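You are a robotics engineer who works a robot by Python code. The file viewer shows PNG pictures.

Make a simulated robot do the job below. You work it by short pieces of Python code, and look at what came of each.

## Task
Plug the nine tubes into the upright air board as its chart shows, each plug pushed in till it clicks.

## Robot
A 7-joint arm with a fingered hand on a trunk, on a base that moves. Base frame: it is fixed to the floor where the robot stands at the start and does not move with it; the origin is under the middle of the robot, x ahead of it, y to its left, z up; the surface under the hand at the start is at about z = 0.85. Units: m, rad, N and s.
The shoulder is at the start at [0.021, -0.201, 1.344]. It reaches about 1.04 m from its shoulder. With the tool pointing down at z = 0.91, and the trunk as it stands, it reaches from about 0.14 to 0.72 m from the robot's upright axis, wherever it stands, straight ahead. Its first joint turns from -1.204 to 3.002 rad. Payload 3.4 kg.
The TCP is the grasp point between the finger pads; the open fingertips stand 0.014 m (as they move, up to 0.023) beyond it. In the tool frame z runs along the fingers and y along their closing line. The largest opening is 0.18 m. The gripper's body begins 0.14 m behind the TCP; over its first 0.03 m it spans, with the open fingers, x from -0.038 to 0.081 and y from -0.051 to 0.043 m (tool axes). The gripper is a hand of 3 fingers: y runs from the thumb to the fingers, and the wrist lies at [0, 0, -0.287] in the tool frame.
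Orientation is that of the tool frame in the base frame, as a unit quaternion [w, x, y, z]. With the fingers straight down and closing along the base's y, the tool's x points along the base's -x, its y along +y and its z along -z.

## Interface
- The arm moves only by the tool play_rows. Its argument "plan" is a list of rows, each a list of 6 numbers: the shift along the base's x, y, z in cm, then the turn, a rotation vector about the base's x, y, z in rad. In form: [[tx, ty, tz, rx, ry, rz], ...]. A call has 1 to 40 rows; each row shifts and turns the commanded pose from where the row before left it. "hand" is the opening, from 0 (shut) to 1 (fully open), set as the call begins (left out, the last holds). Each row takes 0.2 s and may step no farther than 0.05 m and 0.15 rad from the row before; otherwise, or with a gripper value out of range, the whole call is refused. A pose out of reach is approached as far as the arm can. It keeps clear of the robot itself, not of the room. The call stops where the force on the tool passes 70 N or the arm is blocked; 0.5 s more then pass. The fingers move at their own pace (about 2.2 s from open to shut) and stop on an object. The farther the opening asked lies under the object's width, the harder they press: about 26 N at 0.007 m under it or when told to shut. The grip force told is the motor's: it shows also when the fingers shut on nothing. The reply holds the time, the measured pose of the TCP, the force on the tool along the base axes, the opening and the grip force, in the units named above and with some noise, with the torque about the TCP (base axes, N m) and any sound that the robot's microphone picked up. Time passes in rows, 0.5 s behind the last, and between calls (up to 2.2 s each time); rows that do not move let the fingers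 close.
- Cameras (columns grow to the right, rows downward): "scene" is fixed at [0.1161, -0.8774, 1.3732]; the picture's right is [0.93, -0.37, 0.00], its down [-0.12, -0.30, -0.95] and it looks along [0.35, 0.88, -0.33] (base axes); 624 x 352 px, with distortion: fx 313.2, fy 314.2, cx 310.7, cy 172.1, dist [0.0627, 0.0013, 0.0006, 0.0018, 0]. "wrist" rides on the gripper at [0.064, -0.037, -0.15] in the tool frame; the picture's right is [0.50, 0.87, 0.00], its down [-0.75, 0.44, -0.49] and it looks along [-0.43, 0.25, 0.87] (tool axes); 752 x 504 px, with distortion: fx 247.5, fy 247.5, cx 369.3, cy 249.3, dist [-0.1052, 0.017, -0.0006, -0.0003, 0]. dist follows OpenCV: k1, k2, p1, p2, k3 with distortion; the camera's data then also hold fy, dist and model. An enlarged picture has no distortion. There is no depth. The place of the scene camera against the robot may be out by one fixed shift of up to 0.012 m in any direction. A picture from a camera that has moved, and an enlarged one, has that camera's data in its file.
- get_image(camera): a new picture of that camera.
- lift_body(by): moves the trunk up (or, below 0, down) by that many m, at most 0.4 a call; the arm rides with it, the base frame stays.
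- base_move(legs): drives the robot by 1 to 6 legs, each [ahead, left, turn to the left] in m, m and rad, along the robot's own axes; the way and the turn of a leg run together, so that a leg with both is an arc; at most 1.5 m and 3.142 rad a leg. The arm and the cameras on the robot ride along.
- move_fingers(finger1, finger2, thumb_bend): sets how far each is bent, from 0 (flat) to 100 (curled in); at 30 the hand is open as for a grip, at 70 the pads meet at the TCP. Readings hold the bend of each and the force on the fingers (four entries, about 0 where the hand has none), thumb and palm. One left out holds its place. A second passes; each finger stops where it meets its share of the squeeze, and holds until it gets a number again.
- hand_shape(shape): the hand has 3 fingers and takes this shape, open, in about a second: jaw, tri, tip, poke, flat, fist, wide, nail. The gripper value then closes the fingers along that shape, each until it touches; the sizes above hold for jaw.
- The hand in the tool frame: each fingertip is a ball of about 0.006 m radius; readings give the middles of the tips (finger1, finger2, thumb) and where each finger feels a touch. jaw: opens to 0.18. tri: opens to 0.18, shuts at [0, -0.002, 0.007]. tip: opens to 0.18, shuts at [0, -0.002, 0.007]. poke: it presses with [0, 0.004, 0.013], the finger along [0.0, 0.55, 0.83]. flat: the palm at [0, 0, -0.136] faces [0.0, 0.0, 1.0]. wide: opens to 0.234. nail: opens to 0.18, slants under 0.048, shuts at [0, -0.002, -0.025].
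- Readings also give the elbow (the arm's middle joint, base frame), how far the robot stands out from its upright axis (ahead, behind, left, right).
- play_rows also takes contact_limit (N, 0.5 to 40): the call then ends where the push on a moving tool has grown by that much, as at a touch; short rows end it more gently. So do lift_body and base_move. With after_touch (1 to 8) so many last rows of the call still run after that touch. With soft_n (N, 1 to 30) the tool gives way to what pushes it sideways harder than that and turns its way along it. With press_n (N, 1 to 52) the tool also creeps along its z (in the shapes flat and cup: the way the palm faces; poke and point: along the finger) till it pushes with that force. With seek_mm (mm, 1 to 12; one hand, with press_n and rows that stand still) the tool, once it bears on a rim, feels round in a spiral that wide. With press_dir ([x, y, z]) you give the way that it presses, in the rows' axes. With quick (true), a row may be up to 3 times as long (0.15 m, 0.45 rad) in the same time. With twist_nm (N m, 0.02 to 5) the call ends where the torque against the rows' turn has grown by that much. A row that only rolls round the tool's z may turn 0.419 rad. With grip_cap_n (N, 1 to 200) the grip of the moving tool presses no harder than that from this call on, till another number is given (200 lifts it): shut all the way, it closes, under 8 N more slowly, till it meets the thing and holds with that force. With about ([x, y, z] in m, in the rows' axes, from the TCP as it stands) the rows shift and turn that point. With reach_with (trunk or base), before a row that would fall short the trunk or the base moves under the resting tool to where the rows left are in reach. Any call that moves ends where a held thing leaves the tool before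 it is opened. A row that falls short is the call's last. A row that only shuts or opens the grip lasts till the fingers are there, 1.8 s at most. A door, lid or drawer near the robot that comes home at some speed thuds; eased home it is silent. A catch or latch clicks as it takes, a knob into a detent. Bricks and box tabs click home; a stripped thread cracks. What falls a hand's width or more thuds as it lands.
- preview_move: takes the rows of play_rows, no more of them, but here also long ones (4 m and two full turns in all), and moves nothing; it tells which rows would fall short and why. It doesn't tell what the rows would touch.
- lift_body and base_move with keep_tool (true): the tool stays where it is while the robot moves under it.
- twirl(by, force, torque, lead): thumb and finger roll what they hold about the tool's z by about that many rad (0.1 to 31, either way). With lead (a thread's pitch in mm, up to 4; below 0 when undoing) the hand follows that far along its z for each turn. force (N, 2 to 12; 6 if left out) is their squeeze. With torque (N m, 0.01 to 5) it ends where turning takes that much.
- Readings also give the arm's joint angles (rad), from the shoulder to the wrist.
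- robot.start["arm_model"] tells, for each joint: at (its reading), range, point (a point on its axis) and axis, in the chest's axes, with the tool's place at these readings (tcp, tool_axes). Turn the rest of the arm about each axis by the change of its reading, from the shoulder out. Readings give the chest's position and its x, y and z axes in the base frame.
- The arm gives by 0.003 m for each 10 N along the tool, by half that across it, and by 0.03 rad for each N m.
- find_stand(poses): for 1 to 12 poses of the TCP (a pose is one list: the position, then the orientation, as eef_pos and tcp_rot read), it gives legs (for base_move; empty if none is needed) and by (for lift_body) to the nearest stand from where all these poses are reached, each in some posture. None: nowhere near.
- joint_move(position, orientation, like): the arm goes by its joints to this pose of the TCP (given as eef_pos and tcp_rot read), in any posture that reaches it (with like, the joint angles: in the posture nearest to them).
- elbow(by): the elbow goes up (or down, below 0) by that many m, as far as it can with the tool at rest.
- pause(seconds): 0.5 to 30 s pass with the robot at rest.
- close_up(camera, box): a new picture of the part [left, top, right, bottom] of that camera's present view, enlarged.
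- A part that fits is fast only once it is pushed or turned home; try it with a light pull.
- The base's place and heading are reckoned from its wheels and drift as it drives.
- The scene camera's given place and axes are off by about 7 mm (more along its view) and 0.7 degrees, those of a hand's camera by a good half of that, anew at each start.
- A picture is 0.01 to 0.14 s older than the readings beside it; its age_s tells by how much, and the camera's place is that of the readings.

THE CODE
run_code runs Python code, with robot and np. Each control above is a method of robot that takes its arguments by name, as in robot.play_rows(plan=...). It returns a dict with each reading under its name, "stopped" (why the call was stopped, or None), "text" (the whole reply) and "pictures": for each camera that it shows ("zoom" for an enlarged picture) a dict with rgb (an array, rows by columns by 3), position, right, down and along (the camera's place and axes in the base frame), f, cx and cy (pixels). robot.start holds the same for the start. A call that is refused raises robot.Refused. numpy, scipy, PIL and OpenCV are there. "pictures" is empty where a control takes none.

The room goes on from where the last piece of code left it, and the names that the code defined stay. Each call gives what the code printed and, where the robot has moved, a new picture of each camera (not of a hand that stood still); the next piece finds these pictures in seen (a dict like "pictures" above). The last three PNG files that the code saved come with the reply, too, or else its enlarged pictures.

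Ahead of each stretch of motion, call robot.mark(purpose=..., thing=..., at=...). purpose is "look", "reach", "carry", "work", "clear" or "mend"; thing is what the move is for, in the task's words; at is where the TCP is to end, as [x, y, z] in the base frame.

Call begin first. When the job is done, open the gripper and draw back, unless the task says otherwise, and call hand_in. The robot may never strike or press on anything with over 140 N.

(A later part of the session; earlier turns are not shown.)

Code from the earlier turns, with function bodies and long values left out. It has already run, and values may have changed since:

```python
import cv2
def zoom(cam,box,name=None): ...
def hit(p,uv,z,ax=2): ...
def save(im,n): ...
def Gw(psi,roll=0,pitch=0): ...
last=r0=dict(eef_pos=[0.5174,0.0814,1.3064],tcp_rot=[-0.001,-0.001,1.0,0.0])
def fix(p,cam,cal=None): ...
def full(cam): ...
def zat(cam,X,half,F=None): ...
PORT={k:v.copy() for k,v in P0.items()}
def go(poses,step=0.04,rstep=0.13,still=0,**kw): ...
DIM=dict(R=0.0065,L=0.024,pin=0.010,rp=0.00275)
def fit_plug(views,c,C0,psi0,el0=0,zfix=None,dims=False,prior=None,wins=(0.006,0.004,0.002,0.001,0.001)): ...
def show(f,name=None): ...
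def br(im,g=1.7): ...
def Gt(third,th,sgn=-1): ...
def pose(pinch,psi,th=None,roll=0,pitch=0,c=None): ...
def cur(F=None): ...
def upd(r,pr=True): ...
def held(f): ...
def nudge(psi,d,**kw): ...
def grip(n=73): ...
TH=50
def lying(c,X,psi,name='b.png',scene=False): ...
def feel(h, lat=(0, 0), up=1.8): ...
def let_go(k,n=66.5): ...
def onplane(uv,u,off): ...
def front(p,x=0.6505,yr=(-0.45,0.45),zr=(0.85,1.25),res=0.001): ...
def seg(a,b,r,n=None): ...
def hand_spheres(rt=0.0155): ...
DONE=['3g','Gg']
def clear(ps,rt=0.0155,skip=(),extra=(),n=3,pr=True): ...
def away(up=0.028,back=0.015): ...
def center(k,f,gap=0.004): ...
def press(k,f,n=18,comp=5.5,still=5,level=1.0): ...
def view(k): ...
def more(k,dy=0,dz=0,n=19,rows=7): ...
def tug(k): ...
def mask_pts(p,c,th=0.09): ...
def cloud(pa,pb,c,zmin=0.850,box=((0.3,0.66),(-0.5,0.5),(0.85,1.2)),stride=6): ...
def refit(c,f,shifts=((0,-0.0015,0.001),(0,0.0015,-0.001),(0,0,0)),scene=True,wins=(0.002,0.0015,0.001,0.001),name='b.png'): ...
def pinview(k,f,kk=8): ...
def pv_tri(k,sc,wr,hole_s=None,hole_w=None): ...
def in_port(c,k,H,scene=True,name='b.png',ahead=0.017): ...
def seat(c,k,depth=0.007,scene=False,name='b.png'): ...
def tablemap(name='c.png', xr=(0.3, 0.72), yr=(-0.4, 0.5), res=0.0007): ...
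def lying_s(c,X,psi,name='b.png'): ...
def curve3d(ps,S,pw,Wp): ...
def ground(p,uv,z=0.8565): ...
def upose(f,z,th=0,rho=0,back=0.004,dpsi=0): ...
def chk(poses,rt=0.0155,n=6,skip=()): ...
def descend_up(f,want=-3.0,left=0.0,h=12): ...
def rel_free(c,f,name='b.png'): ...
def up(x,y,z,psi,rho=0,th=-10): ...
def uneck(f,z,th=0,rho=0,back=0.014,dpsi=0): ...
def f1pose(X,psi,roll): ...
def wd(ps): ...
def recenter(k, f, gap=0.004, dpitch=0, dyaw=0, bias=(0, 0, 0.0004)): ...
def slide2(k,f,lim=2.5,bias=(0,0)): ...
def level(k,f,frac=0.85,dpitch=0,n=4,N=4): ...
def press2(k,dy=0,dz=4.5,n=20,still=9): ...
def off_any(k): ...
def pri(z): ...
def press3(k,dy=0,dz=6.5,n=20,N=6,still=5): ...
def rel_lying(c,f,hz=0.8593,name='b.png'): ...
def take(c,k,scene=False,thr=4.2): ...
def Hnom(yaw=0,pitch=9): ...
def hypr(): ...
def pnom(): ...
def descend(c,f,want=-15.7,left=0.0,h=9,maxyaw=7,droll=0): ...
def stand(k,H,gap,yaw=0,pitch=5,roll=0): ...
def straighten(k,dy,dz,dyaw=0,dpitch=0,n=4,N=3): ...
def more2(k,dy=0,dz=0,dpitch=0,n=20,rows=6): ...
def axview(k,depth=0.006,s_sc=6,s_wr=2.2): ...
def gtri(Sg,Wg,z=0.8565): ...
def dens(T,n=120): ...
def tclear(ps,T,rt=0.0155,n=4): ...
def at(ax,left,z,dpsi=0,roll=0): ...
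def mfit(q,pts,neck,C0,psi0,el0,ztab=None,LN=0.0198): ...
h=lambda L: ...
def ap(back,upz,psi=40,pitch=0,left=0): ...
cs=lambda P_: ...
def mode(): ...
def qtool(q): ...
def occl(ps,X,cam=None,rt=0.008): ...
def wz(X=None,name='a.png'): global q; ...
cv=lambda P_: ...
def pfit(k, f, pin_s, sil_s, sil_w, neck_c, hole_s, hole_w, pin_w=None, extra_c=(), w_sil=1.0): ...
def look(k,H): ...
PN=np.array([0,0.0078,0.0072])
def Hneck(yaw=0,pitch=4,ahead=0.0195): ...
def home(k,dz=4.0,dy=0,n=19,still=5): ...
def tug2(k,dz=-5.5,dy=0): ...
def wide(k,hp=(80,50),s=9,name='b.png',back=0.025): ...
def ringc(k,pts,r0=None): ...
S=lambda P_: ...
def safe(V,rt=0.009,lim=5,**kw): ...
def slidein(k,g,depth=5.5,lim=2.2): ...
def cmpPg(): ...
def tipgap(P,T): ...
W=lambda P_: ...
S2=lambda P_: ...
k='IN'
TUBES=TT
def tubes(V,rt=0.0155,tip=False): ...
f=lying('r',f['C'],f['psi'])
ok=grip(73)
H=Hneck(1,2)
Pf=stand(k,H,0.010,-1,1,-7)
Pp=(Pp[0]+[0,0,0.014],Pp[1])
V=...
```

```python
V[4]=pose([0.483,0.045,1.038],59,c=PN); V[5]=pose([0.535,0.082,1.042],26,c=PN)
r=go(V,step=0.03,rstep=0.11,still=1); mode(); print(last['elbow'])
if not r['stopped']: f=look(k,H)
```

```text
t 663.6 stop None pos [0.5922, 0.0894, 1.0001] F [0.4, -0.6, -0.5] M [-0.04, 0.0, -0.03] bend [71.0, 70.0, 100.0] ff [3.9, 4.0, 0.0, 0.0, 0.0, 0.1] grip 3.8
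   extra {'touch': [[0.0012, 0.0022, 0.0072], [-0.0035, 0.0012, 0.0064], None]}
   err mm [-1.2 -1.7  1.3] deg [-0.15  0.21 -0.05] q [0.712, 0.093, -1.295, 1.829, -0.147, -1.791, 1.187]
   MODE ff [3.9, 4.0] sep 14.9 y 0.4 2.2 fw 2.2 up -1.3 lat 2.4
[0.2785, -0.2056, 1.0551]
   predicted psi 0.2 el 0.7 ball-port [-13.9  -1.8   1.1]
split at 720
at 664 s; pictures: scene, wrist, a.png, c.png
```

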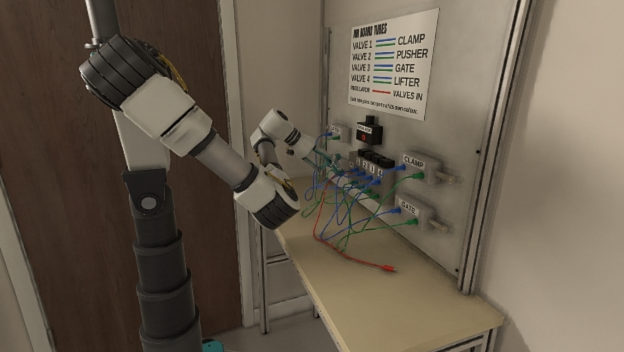

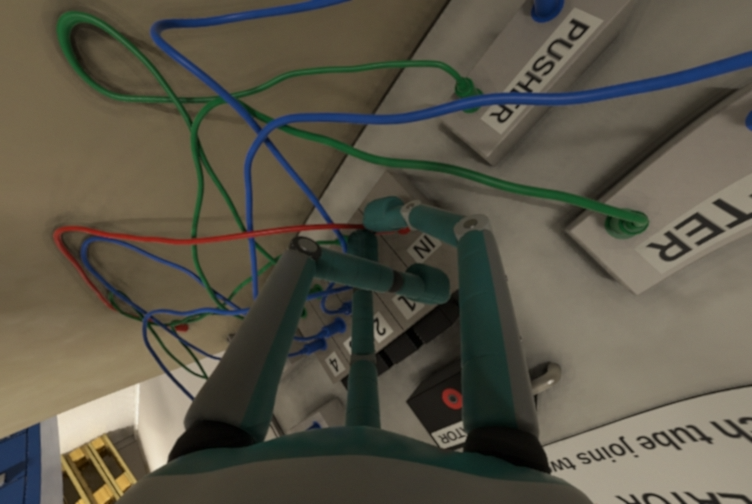

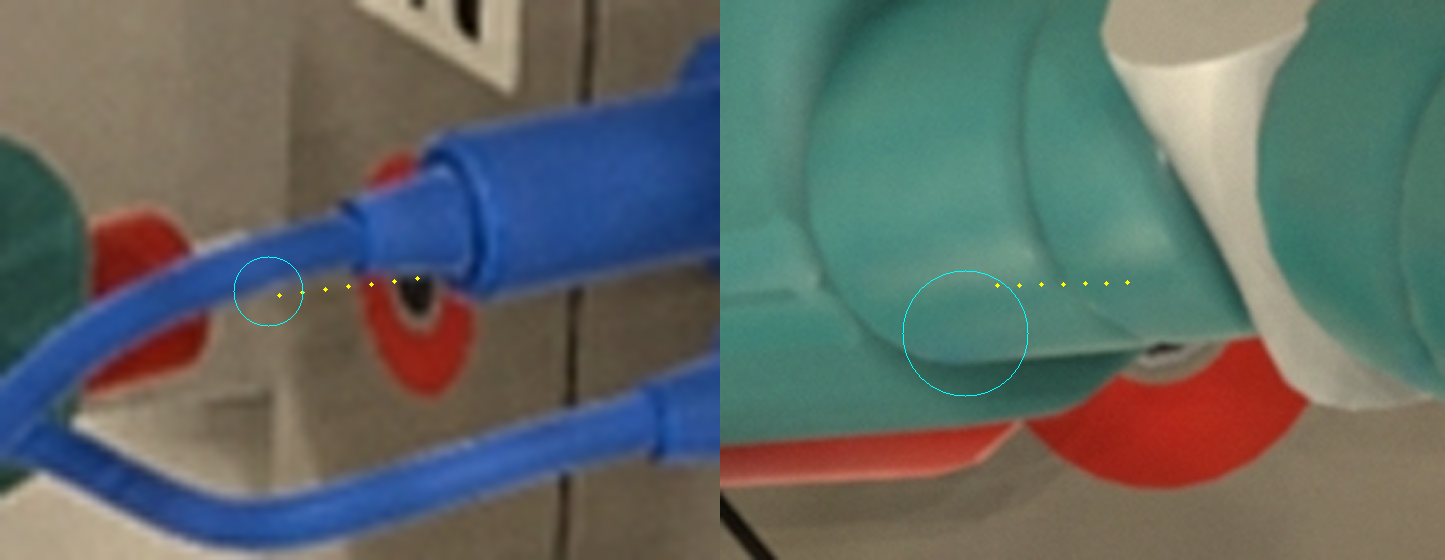

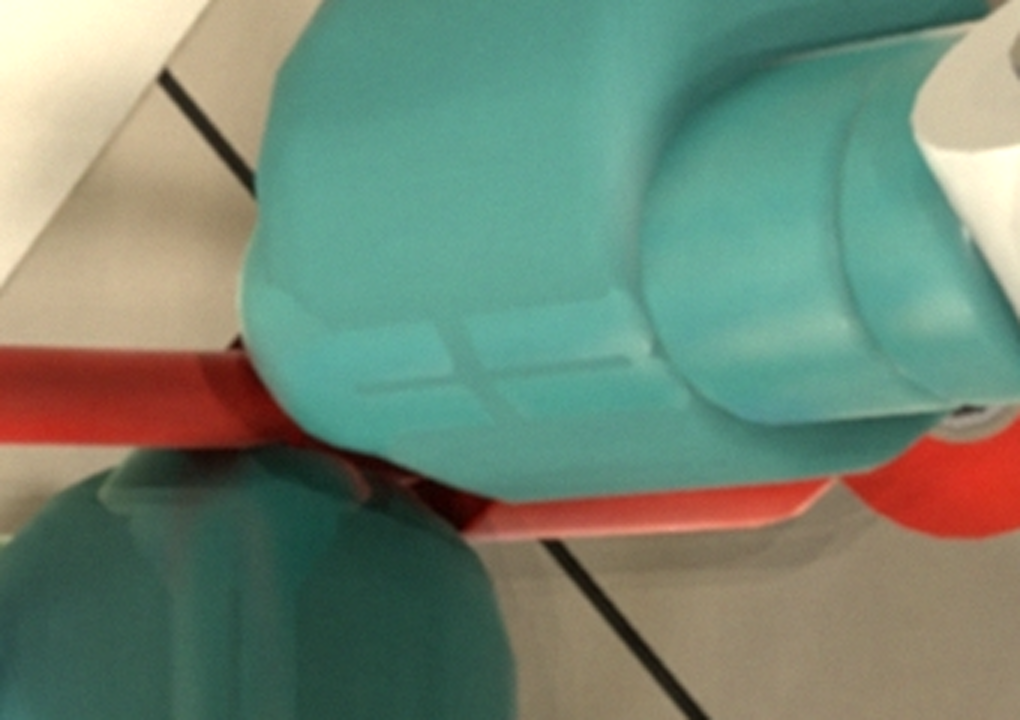

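```python
hw=ringc(k,[(1030,425),(1085,470),(1160,490),(1230,475),(1280,440),(1308,403)],r0=0.00915)
g=pfit(k,f,(243,265),[(95,220),(140,210),(170,222),(213,315),(205,358),(90,393)],[(722,489),(850,482),(935,476),(975,463),(1010,428)],(262,397),(417,277),hw,
       extra_c=[(470,541),(600,535),(750,527),(795,515),(830,483)]); hypr()
```

```text
ring r 9.15 off [0.  0.9 1.3] res [-0.01 -0.02  0.02  0.03  0.02 -0.06 -0.  ] hole_w [1158.  288.]
   res [ 0.9  0.3  0.3  1.   0.9 -1.4  0.4  0.4  0.2 -0.4 -1.4 -0.4 -0.1  0.1 -0.3 -0.7  0.1  0.8 -0.4 -0.1]
   psi 6.1 el 6.5 ball - port [-14.9   0.7   2.3] neck(17)-pinch [ 3.7  1.  -2.5]
hand yaw,pitch,roll [-1.1  1.2 -7.2]
at 664 s; pictures: none, as the robot has not moved
```

```python
recenter(k,g,gap=0.003,dpitch=2.2,dyaw=-4.5,bias=(0,0,0)); H=g['H']; mode(); print(last['joint angles']); clear(cur(),rt=0.009); f=look(k,H)
```

```text
t 664.6 stop None pos [0.6008, 0.0929, 0.9993] F [0.8, 0.4, -0.3] M [-0.01, 0.01, -0.01] bend [71.0, 70.0, 100.0] ff [3.9, 3.8, 0.1, 0.1, 0.1, 0.1] grip 4.3
   extra {'touch': [[0.0008, 0.0014, 0.0067], [-0.0044, 0.0008, 0.0064], None]}
   MODE ff [3.9, 3.8] sep 14.9 y 0.4 2.2 fw 1.6 up -1.6 lat 2.6
[0.728, 0.03, -1.258, 1.747, -0.12, -1.833, 1.204]
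   clear [(14, '1btube', 'f2mid'), (22, '1bplug', 'f2thim'), (28, 'valve', 'thtip')]
   predicted psi 1.8 el 4.2 ball-port [-5.9  1.1 -0.3]
split at 720
at 665 s; pictures: scene, wrist, a.png, c.png
```

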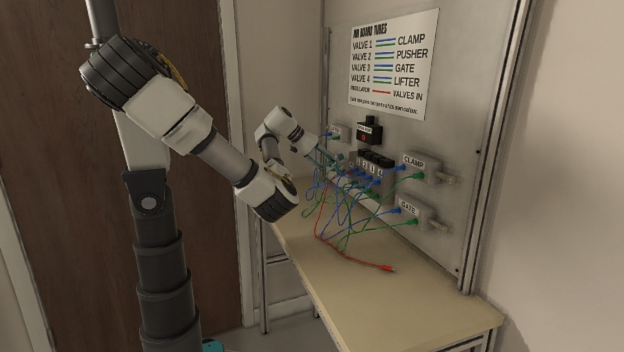

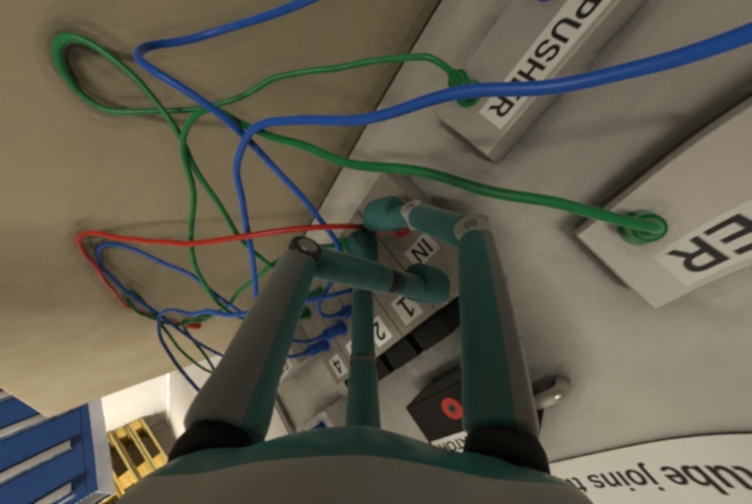

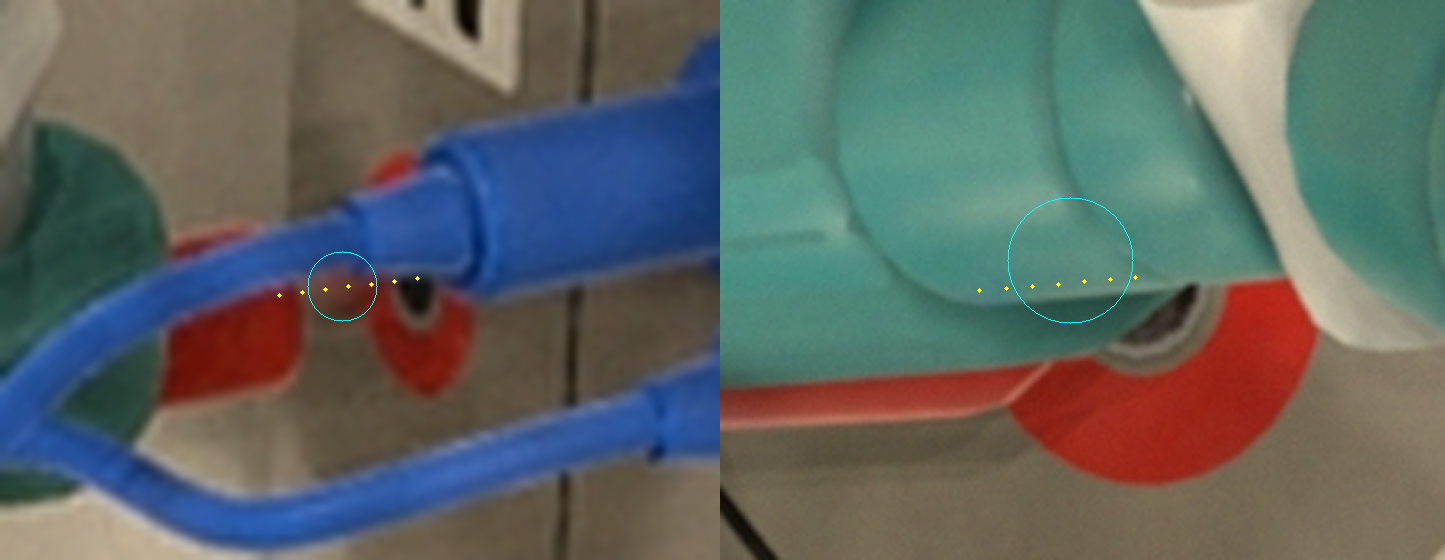

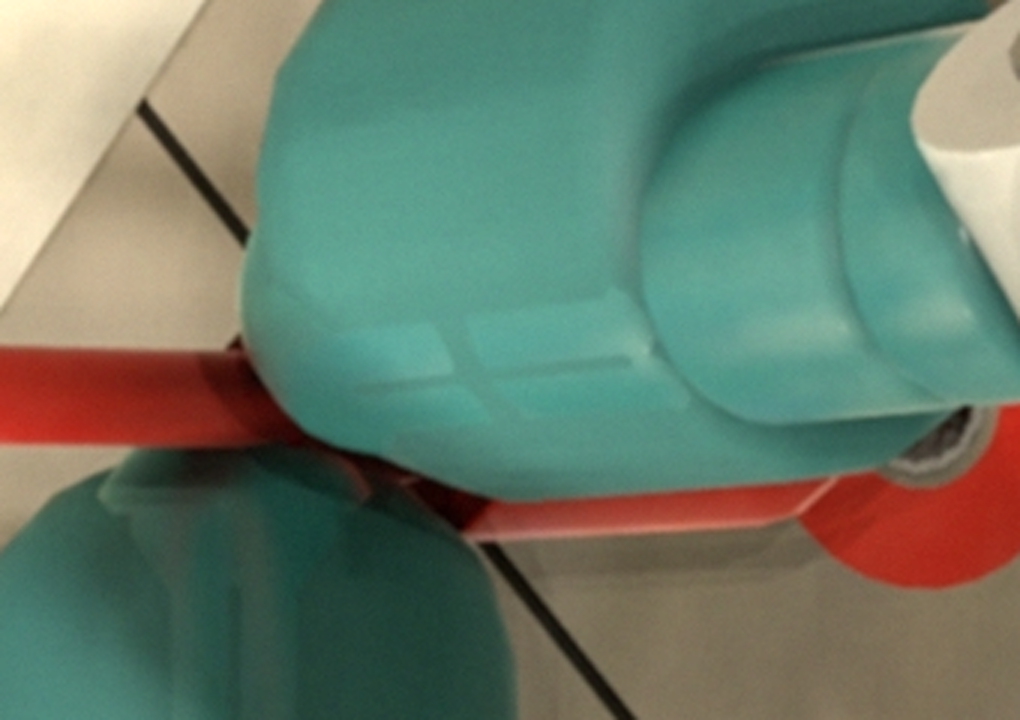

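```python
hw=ringc(k,[(1010,408),(1065,462),(1145,486),(1215,470),(1270,428),(1303,372),(1316,325)],r0=0.00915)
g=pfit(k,f,None,[(175,235),(240,221),(304,325),(296,372),(270,391),(165,410)],[(722,429),(850,423),(970,416),(1010,402),(1045,366)],(262,397),(417,277),hw,
       extra_c=[(470,541),(600,535),(750,527),(795,515),(830,483)])
e=(g['tip']-g['a']*DIM['rp']-PORT[k])*1000
if np.hypot(e[1],e[2])<1.2: H=g['H']; r=slidein(k,g)
```

```text
ring r 9.15 off [0.  0.2 0.2] res [-0.04  0.    0.    0.    0.05 -0.01 -0.06 -0.  ] hole_w [1140.  278.]
   res [ 1.2  1.2  0.8  0.7  0.3 -0.5  0.   0.3  0.2  0.1 -0.6 -0.3 -0.1  0.  -0.3 -0.6 -0.  -0.2]
   psi 1.6 el 4.1 ball - port [-5.9  0.9 -0.6] neck(17)-pinch [ 3.9  1.  -2.5]
t 666.7 stop stopped in row 6: the force on the tool changed by as much as was asked; the commanded pose now lies on the row's line, as far along as the tool got pos [0.6083, 0.091, 1.0002] F [0.3, 0.0, -0.1] M [0.0, 0.0, 0.01] bend [71.0, 70.0, 100.0] ff [4.3, 4.2, 0.0, 0.1, 0.0, 0.0] grip 4.1
   extra {'touch': [[0.002, 0.001, 0.0085], [-0.0055, 0.0001, 0.0072], None], 'stopped in row 6': "the force on the tool changed by as much as was asked; the commanded pose now lies on the row's line, as far along as the tool got"}
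   MODE ff [4.3, 4.2] sep 14.3 y 0.0 0.8 fw 2.6 up -2.0 lat 3.8
at 667 s; pictures: scene, wrist, a.png, b.png
```

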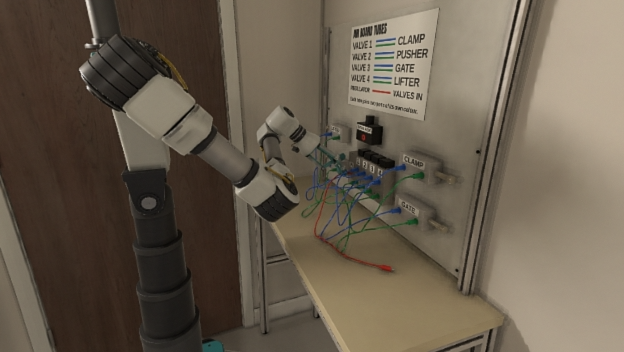

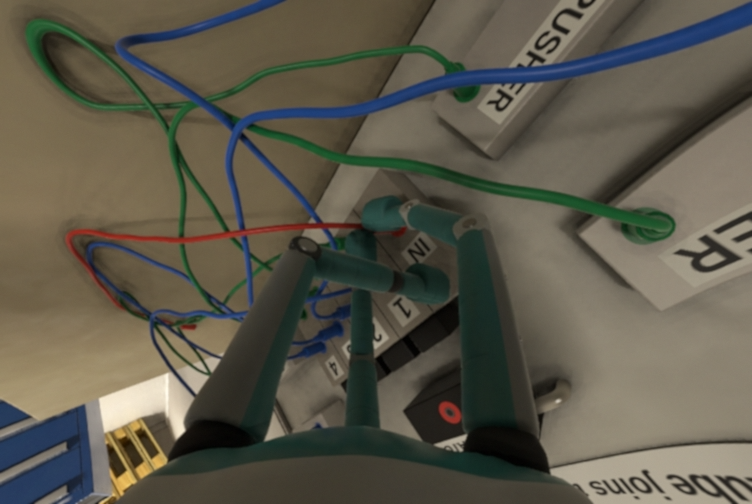

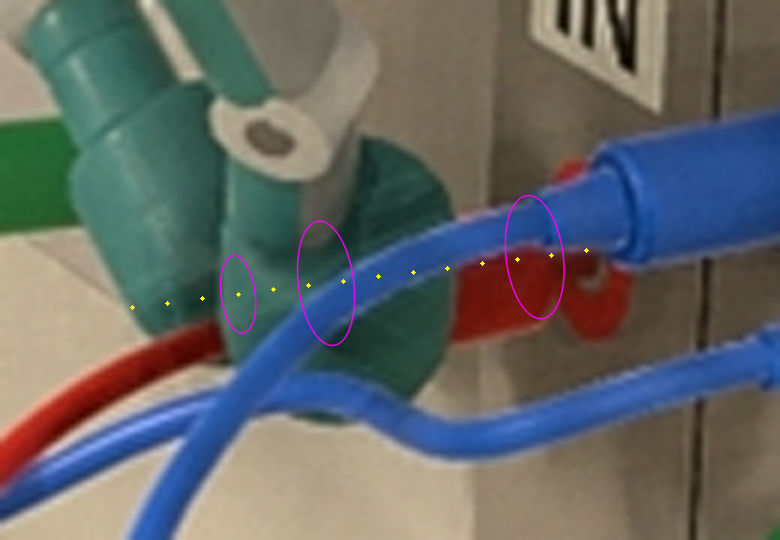

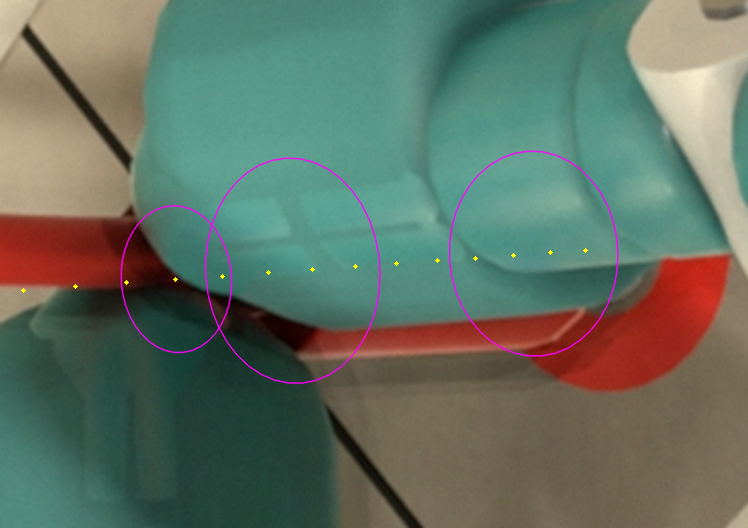

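```python
r=upd(robot.play_rows(plan=[[0,0.03,0.135,0,0,0]]*3,press_n=4,press_dir=[1,0,0])); mode(); axview(k,0.005); clear(cur(),rt=0.009)
```

```text
t 667.6 stop None pos [0.6084, 0.0916, 1.0031] F [-2.2, -0.6, -0.4] M [-0.01, 0.05, -0.03] bend [71.0, 70.0, 100.0] ff [4.8, 5.9, 0.0, 0.1, 0.0, 0.0] grip 5.5
   extra {'touch': [[0.0025, -0.0001, 0.0083], [-0.0052, 0.0001, 0.0081], None]}
   MODE ff [4.8, 5.9] sep 13.3 y 0.0 -0.1 fw 2.9 up -2.4 lat 3.9
   clear [(16, '1btube', 'f2mid'), (18, '1bplug', 'f2thim'), (20, 'valve', 'thtip')]
at 668 s; pictures: scene, wrist, a.png, b.png
```

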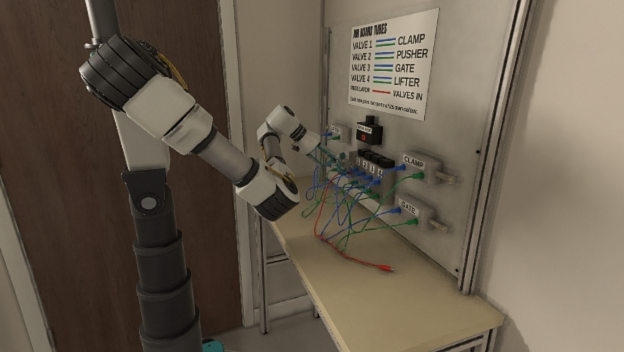

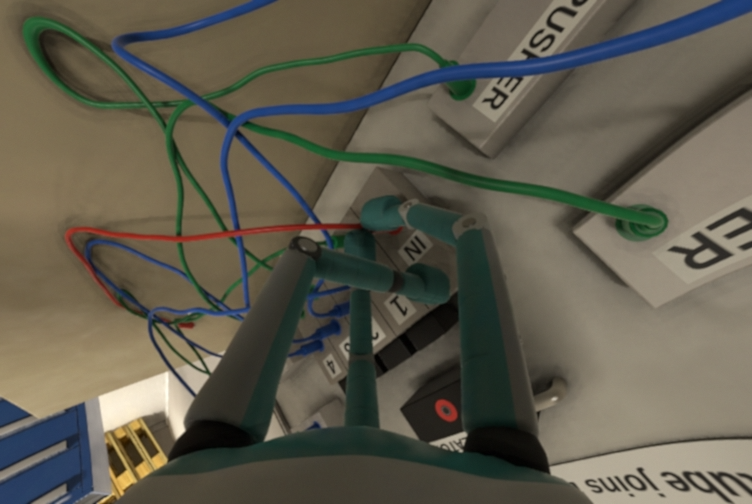

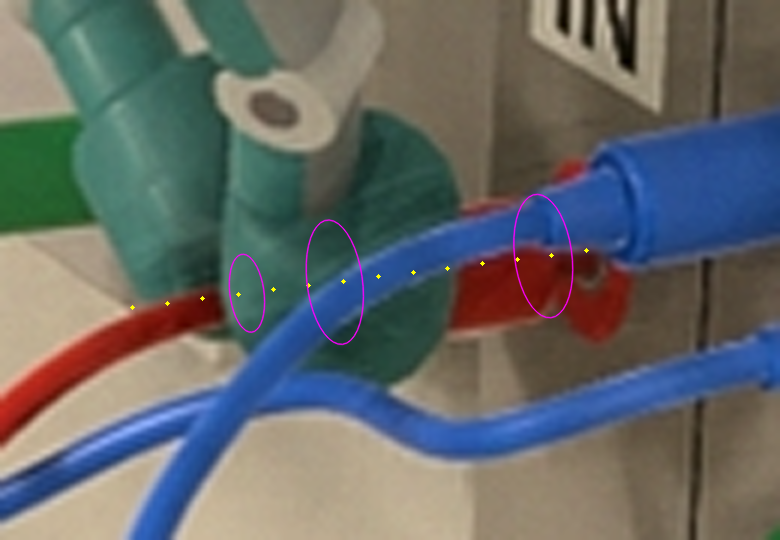

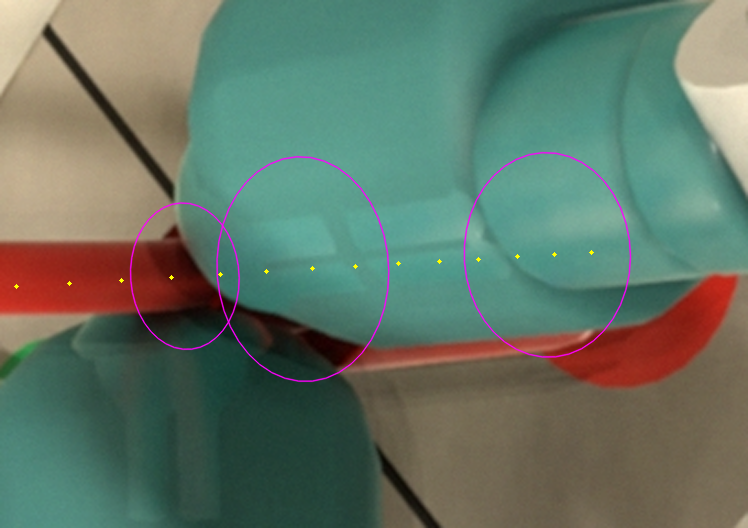

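```python
home(k,dz=3.8,dy=0.3); clear(cur(),rt=0.009)
```

```text
t 670.2 stop None pos [0.622, 0.0933, 1.008] F [-11.16, 0.06, -0.53] M [0.01, 0.12, -0.08] bend [72.0, 70.0, 100.0] ff [10.1, 7.3, 0.0, 0.0, 0.1, 0.0] grip 9.0
   extra {'touch': [[0.0019, -0.0043, 0.0062], [-0.0082, -0.0049, 0.0086], None], 'heard': 'snap'}
   MODE ff [10.1, 7.3] sep 16.0 y -5.7 -5.9 fw 4.1 up -1.8 lat 5.1
   HEARD snap [-30.9  -0.1   5.1]
   clear [(7, 'valve', 'thtip'), (15, '1bplug', 'f2thim'), (18, '1btube', 'f2thim')]
at 670 s; pictures: scene, wrist, a.png, b.png
```

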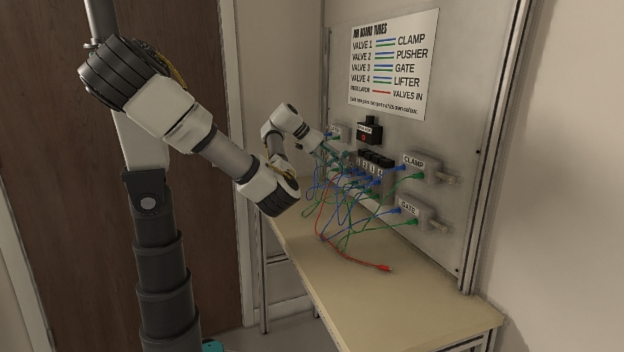

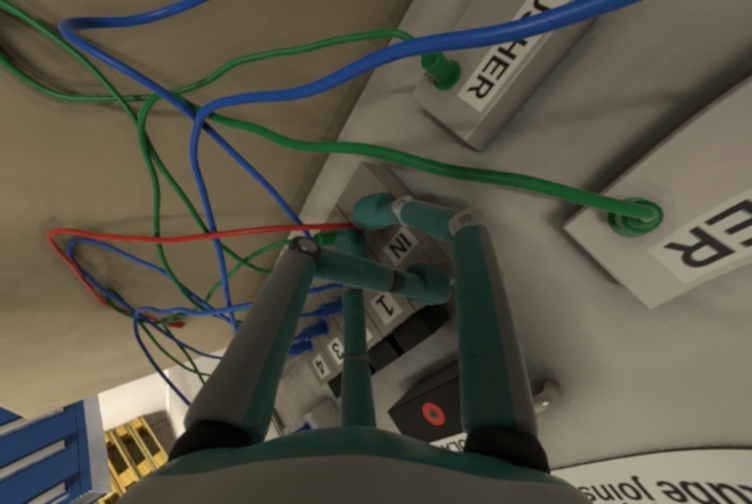

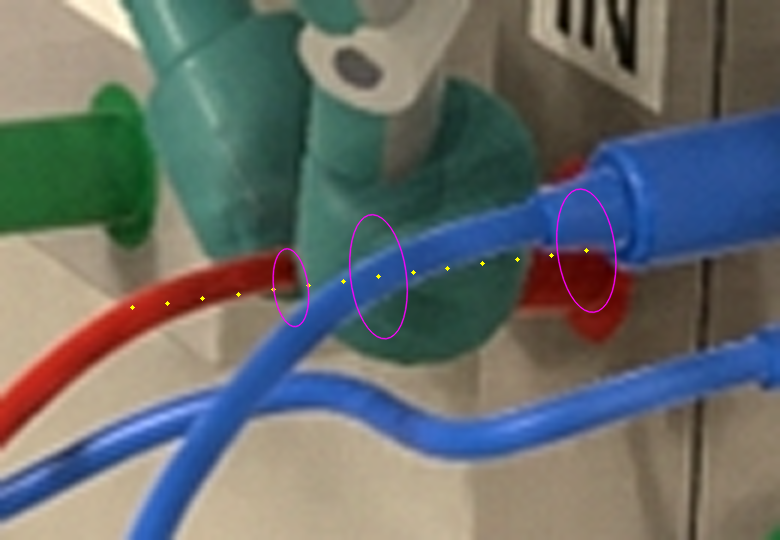

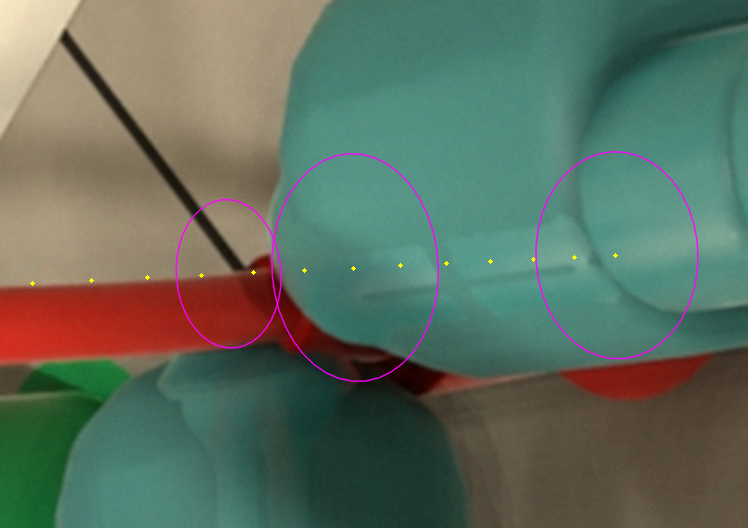

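```python
tug2(k,dz=-6.5); let_go(k); DONE.append(k); clear(cur(),skip=(k,))
Zs=zoom('scene',[300,190,450,290]); save(cv2.resize(br(Zs['rgb'],1.6),None,fx=2.6,fy=2.6,interpolation=cv2.INTER_CUBIC),'a.png')
X=hit(fix(full('scene'),'scene'),(384,268),0.8565); print(X)
f=fit_plug([(zat('scene',X,0.03),'scene')],'r',X,-45,zfix=0.8565); show(f,'b.png')
```

```text
t 671.6 stop stopped in row 5: the held thing left the tool; the commanded pose is now the measured one pos [0.6066, 0.0913, 1.0013] F [0.92, -0.07, 1.37] M [0.03, 0.0, 0.0] bend [71.0, 70.0, 100.0] ff [0.0, 0.0, 0.0, 0.0, 0.1, 0.0] grip 0.1
   extra {'stopped in row 5': 'the held thing left the tool; the commanded pose is now the measured one'}
   pinch-port [-37.3  -2.    3.9]
t 672.5 stop None pos [0.6067, 0.0915, 1.0015] F [-0.02, 0.02, 0.02] M [-0.02, -0.01, -0.03] bend [66.0, 66.0, 100.0] ff [0.0, 0.0, 0.0, 0.1, 0.0, 0.0] grip 0.1
   clear [(11, '1btube', 'f2thim'), (12, '1bplug', 'f2thim'), (21, 'valve', 'f1thim')]
[ 0.557  -0.2795  0.8565]
C [ 0.5576 -0.2791  0.8565] psi -41.4 el -0.0 R 6.38 L 24.00 n [108] inl 49 sd [0.06 0.06 0.02] [0.4 0.1]
at 673 s; pictures: scene, wrist, a.png, b.png
```

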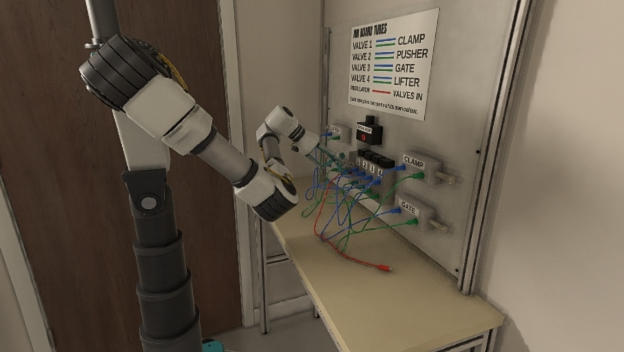

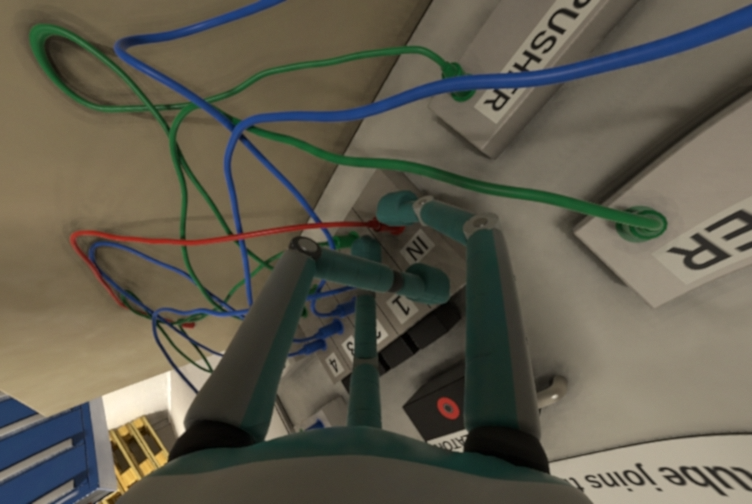

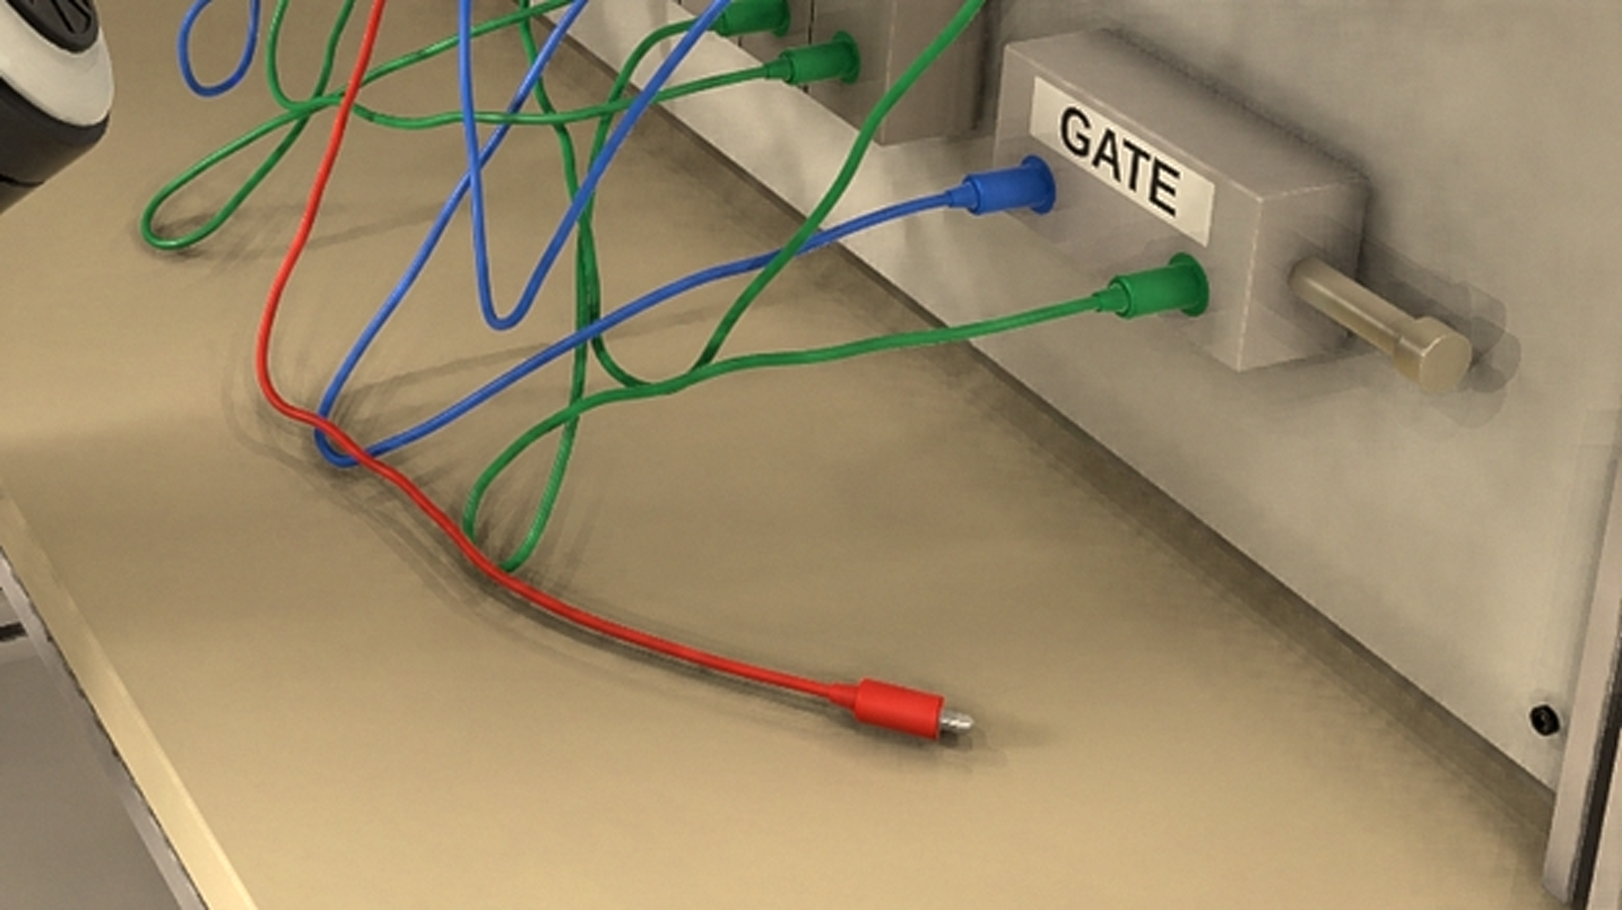

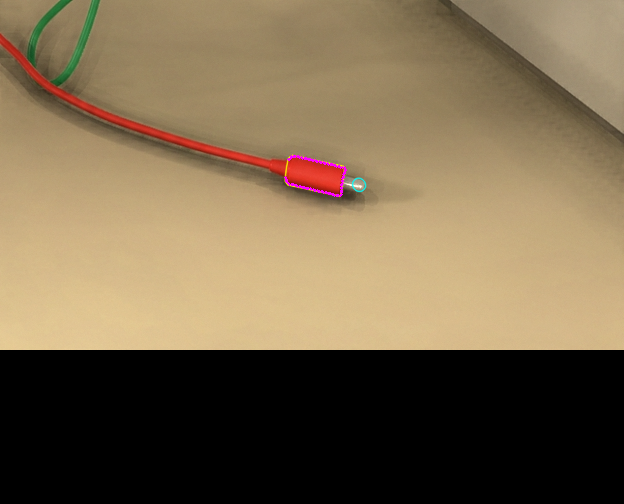

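```python
N=f['C']-f['a']*0.0175; print(N)
for yaw in (-41,-33,-25,-17,-10):
    for z in (0.8568,0.872,0.885):
        P=pose([N[0],N[1],z],yaw,c=PN); print(yaw,z,wd(P),clear(P,pr=False),[(n_,)+tuple(tclear(P,TUBES[n_],n=1)[0]) for n_ in ('Gg','Gb','Cg','B1')])
```

```text
[ 0.5445 -0.2675  0.8565]
-41 0.8568 0.473 59 [('Gg', 'f1prox', -8, [0.526, -0.197, 0.929]), ('Gb', 'cam', 15, [0.489, -0.086, 0.921]), ('Cg', 'f1prox', 3, [0.541, -0.182, 0.934]), ('B1', 'cam', 6, [0.497, -0.119, 0.925])]
-41 0.872 0.463 50 [('Gg', 'f1prox', 0, [0.531, -0.205, 0.934]), ('Gb', 'f1prox', 17, [0.555, -0.174, 0.948]), ('Cg', 'f1prox', -2, [0.543, -0.189, 0.945]), ('B1', 'cam', 12, [0.497, -0.123, 0.925])]
-41 0.885 0.455 44 [('Gg', 'f1mid', -1, [0.538, -0.215, 0.94]), ('Gb', 'f1prox', 15, [0.557, -0.176, 0.95]), ('Cg', 'f1prox', -7, [0.545, -0.194, 0.954]), ('B1', 'cam', 18, [0.5, -0.137, 0.941])]
-33 0.8568 0.454 65 [('Gg', 'f1prox', -11, [0.526, -0.197, 0.929]), ('Gb', 'f1prox', 26, [0.542, -0.164, 0.937]), ('Cg', 'f1prox', 9, [0.54, -0.181, 0.932]), ('B1', 'cam', 25, [0.496, -0.131, 0.927])]
-33 0.872 0.444 55 [('Gg', 'f1mid', -7, [0.531, -0.205, 0.934]), ('Gb', 'f1prox', 22, [0.549, -0.17, 0.944]), ('Cg', 'f1prox', 3, [0.543, -0.188, 0.943]), ('B1', 'cam', 28, [0.497, -0.133, 0.93])]
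-33 0.885 0.436 48 [('Gg', 'f1mid', -8, [0.536, -0.213, 0.939]), ('Gb', 'f1prox', 21, [0.555, -0.174, 0.948]), ('Cg', 'f1prox', 1, [0.545, -0.193, 0.952]), ('B1', 'f1prox', 30, [0.513, -0.153, 0.98])]
-25 0.8568 0.44 65 [('Gg', 'f1prox', -5, [0.526, -0.197, 0.929]), ('Gb', 'f1prox', 32, [0.542, -0.164, 0.937]), ('Cg', 'f1prox', 15, [0.54, -0.181, 0.932]), ('B1', 'cam', 45, [0.496, -0.131, 0.927])]
-25 0.872 0.43 55 [('Gg', 'f1mid', -6, [0.53, -0.203, 0.933]), ('Gb', 'f1prox', 29, [0.547, -0.168, 0.942]), ('Cg', 'f1prox', 12, [0.543, -0.188, 0.943]), ('B1', 'f1prox', 42, [0.509, -0.149, 0.97])]
-25 0.885 0.421 48 [('Gg', 'f1mid', -7, [0.535, -0.211, 0.938]), ('Gb', 'f1prox', 29, [0.552, -0.172, 0.947]), ('Cg', 'f1prox', 11, [0.545, -0.193, 0.952]), ('B1', 'f1prox', 39, [0.513, -0.153, 0.98])]
-17 0.8568 0.431 65 [('Gg', 'f1prox', 3, [0.526, -0.197, 0.929]), ('Gb', 'f1prox', 39, [0.539, -0.162, 0.935]), ('Cg', 'f1prox', 24, [0.54, -0.181, 0.932]), ('B1', 'f1prox', 55, [0.504, -0.143, 0.955])]
-17 0.872 0.42 55 [('Gg', 'f1mid', 2, [0.53, -0.203, 0.933]), ('Gb', 'f1prox', 37, [0.544, -0.166, 0.94]), ('Cg', 'f1prox', 21, [0.543, -0.188, 0.943]), ('B1', 'f1prox', 50, [0.507, -0.147, 0.966])]
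-17 0.885 0.411 49 [('Gg', 'f1mid', 1, [0.533, -0.209, 0.937]), ('Gb', 'f1prox', 38, [0.549, -0.17, 0.944]), ('Cg', 'f1prox', 20, [0.545, -0.193, 0.952]), ('B1', 'f1prox', 46, [0.511, -0.151, 0.977])]
-10 0.8568 0.427 65 [('Gg', 'f1prox', 11, [0.526, -0.197, 0.929]), ('Gb', 'f1prox', 46, [0.537, -0.16, 0.933]), ('Cg', 'f1prox', 32, [0.541, -0.182, 0.934]), ('B1', 'f1prox', 61, [0.503, -0.142, 0.952])]
-10 0.872 0.416 55 [('Gg', 'f1mid', 9, [0.53, -0.203, 0.933]), ('Gb', 'f1prox', 45, [0.544, -0.166, 0.94]), ('Cg', 'f1prox', 29, [0.543, -0.188, 0.943]), ('B1', 'f1prox', 55, [0.506, -0.146, 0.963])]
-10 0.885 0.407 49 [('Gg', 'f1mid', 7, [0.533, -0.209, 0.937]), ('Gb', 'f1prox', 46, [0.549, -0.17, 0.944]), ('Cg', 'f1mid', 28, [0.544, -0.192, 0.951]), ('B1', 'f1prox', 51, [0.51, -0.15, 0.973])]
at 673 s; pictures: none, as the robot has not moved
```

```python
k='REG'
TUBES['R']=np.array([(0.614,0.091,0.998),(0.58,0.088,0.99),(0.54,0.065,0.965),(0.50,0.02,0.92),(0.465,-0.04,0.875),(0.455,-0.08,0.865),(0.465,-0.13,0.865),(0.48,-0.19,0.857)])
Rt=Gw(-28)@np.array([0,-0.0012,0]); Hv=pose([N[0]+Rt[0],N[1]+Rt[1],0.878],-28,c=PN)
V=[pose([0.612,0.093,1.022],-5,pitch=3,roll=-7,c=PN),pose([0.585,0.085,1.045],-6,pitch=1,roll=-3,c=PN),pose([0.545,0.04,1.058],-14,c=PN),pose([0.495,-0.04,1.035],-28,c=PN),pose([0.455,-0.15,0.98],-40,c=PN),pose([0.465,-0.235,0.93],-37,c=PN),pose([0.505,-0.272,0.892],-30,c=PN),Hv]
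tubes(V); print(safe(V,rt=0.0155,skip=('IN',)))
```

```text
[0.612 0.093 1.022] wd 0.52 (10, 'R', 'f1dist')
   [0.585 0.085 1.045] wd 0.481 (20, 'B3', 'f2thim')
   [0.545 0.04  1.058] wd 0.437 (37, 'B1', 'f2thim')
   [ 0.495 -0.04   1.035] wd 0.404 (45, 'B1', 'f1thim')
   [ 0.455 -0.15   0.98 ] wd 0.375 (34, 'B1', 'f1thim')
   [ 0.465 -0.235  0.93 ] wd 0.365 (29, 'B1', 'f1thim')
   [ 0.505 -0.272  0.892] wd 0.396 (24, 'Gg', 'f1mid')
   [ 0.544 -0.269  0.878] wd 0.43 (-8, 'Gg', 'f1mid')
   clearance per leg [11, 18, 26, 52, 85, 110, 83, 52] | every row is in reach
True
at 673 s; pictures: scene, wrist
```

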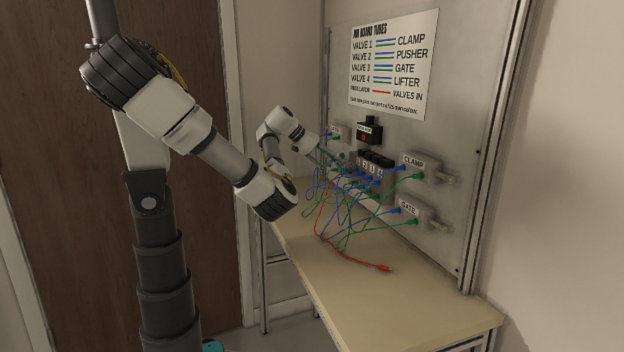

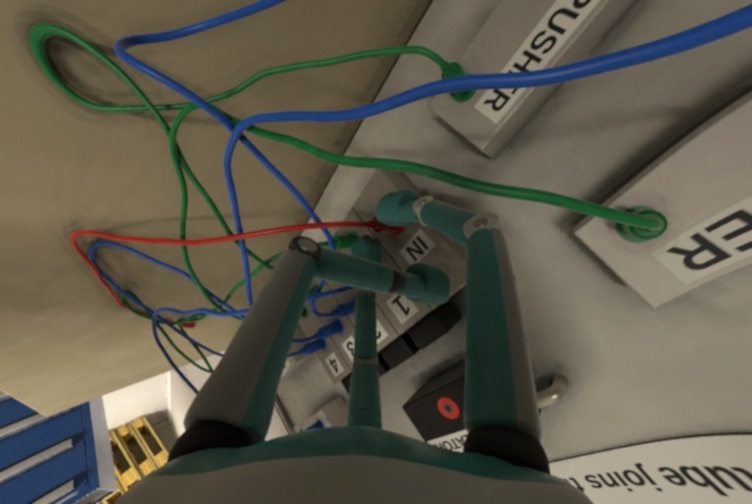

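```python
robot.mark(purpose='reach',thing='red tube, second plug',at=[float(x) for x in Hv[0]])
r=go(V[:-1],step=0.04)
if not r['stopped']: go([Hv],step=0.012,still=1)
print(last['elbow'])
f=lying('r',f['C'],f['psi'],scene=True); print((Gw(f['psi']).T@(pnom()-f['C'])*1000).round(1))
```

```text
t 676.0 stop None pos [0.4947, -0.267, 0.8904] F [0.0, -0.2, 0.0] M [-0.02, -0.02, 0.0] bend [66.0, 66.0, 100.0] ff [0.0, 0.0, 0.0, 0.1, 0.0, 0.0] grip 0.0
   err mm [-1.8  0.3 -0.4] deg [-0.1   0.33  0.  ] q [-0.175, 0.218, -0.436, 2.11, -0.613, -1.37, 0.995]
t 677.4 stop None pos [0.5341, -0.2644, 0.8782] F [0.1, 0.6, -0.6] M [0.03, -0.04, 0.0] bend [66.0, 66.0, 100.0] ff [0.0, 0.0, 0.0, 0.0, 0.0, 0.0] grip 0.0
   err mm [ 0.8 -0.7  1.6] deg [ 0.16 -0.3  -0.23] q [-0.094, 0.223, -0.433, 2.005, -0.562, -1.312, 0.998]
[0.0127, -0.2743, 0.9642]
C [ 0.5576 -0.2789  0.8565] psi -44.7 el -0.0 R 6.39 L 24.00 n [75, 88] inl 96 sd [0.05 0.05 0.02] [0.2 0.1]
pinch rel to plug [-15.5  -2.3  22.8]
[-15.9  -2.2  23.2]
at 677 s; pictures: scene, wrist, b.png
```

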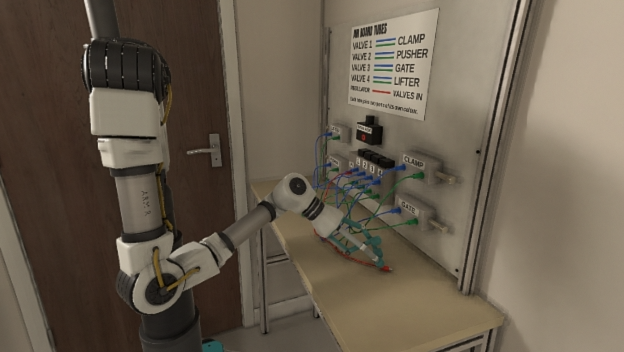

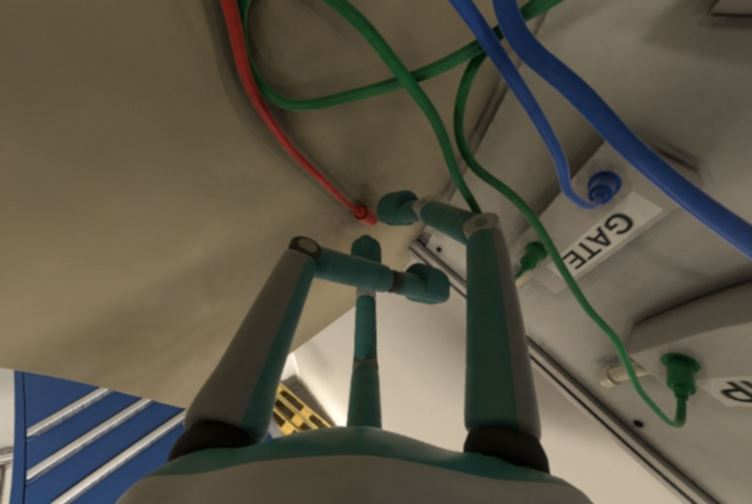

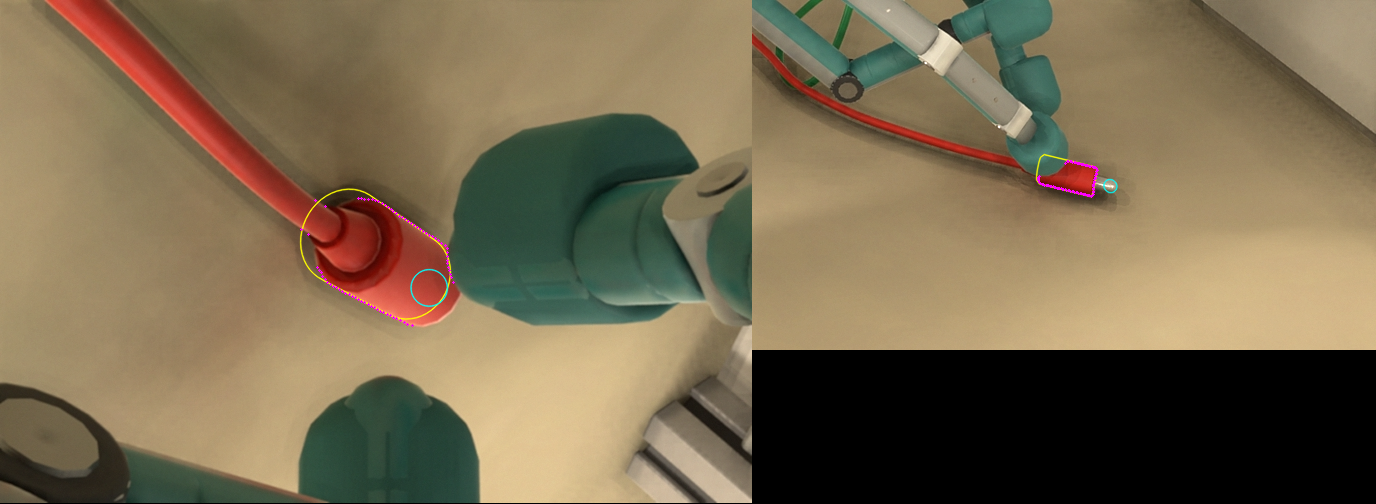

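```python
f=lying('r',f['C']+f['a']*0.003,f['psi']); print((Gw(f['psi']).T@(pnom()-f['C'])*1000).round(1))
```

```text
C [ 0.5609 -0.2822  0.8565] psi -44.5 el 0.1 R 6.41 L 24.00 n [100] inl 95 sd [0.07 0.07 0.02] [0.2 0.1]
pinch rel to plug [-20.2  -2.2  22.8]
[-20.6  -2.1  23.2]
at 677 s; pictures: b.png
```

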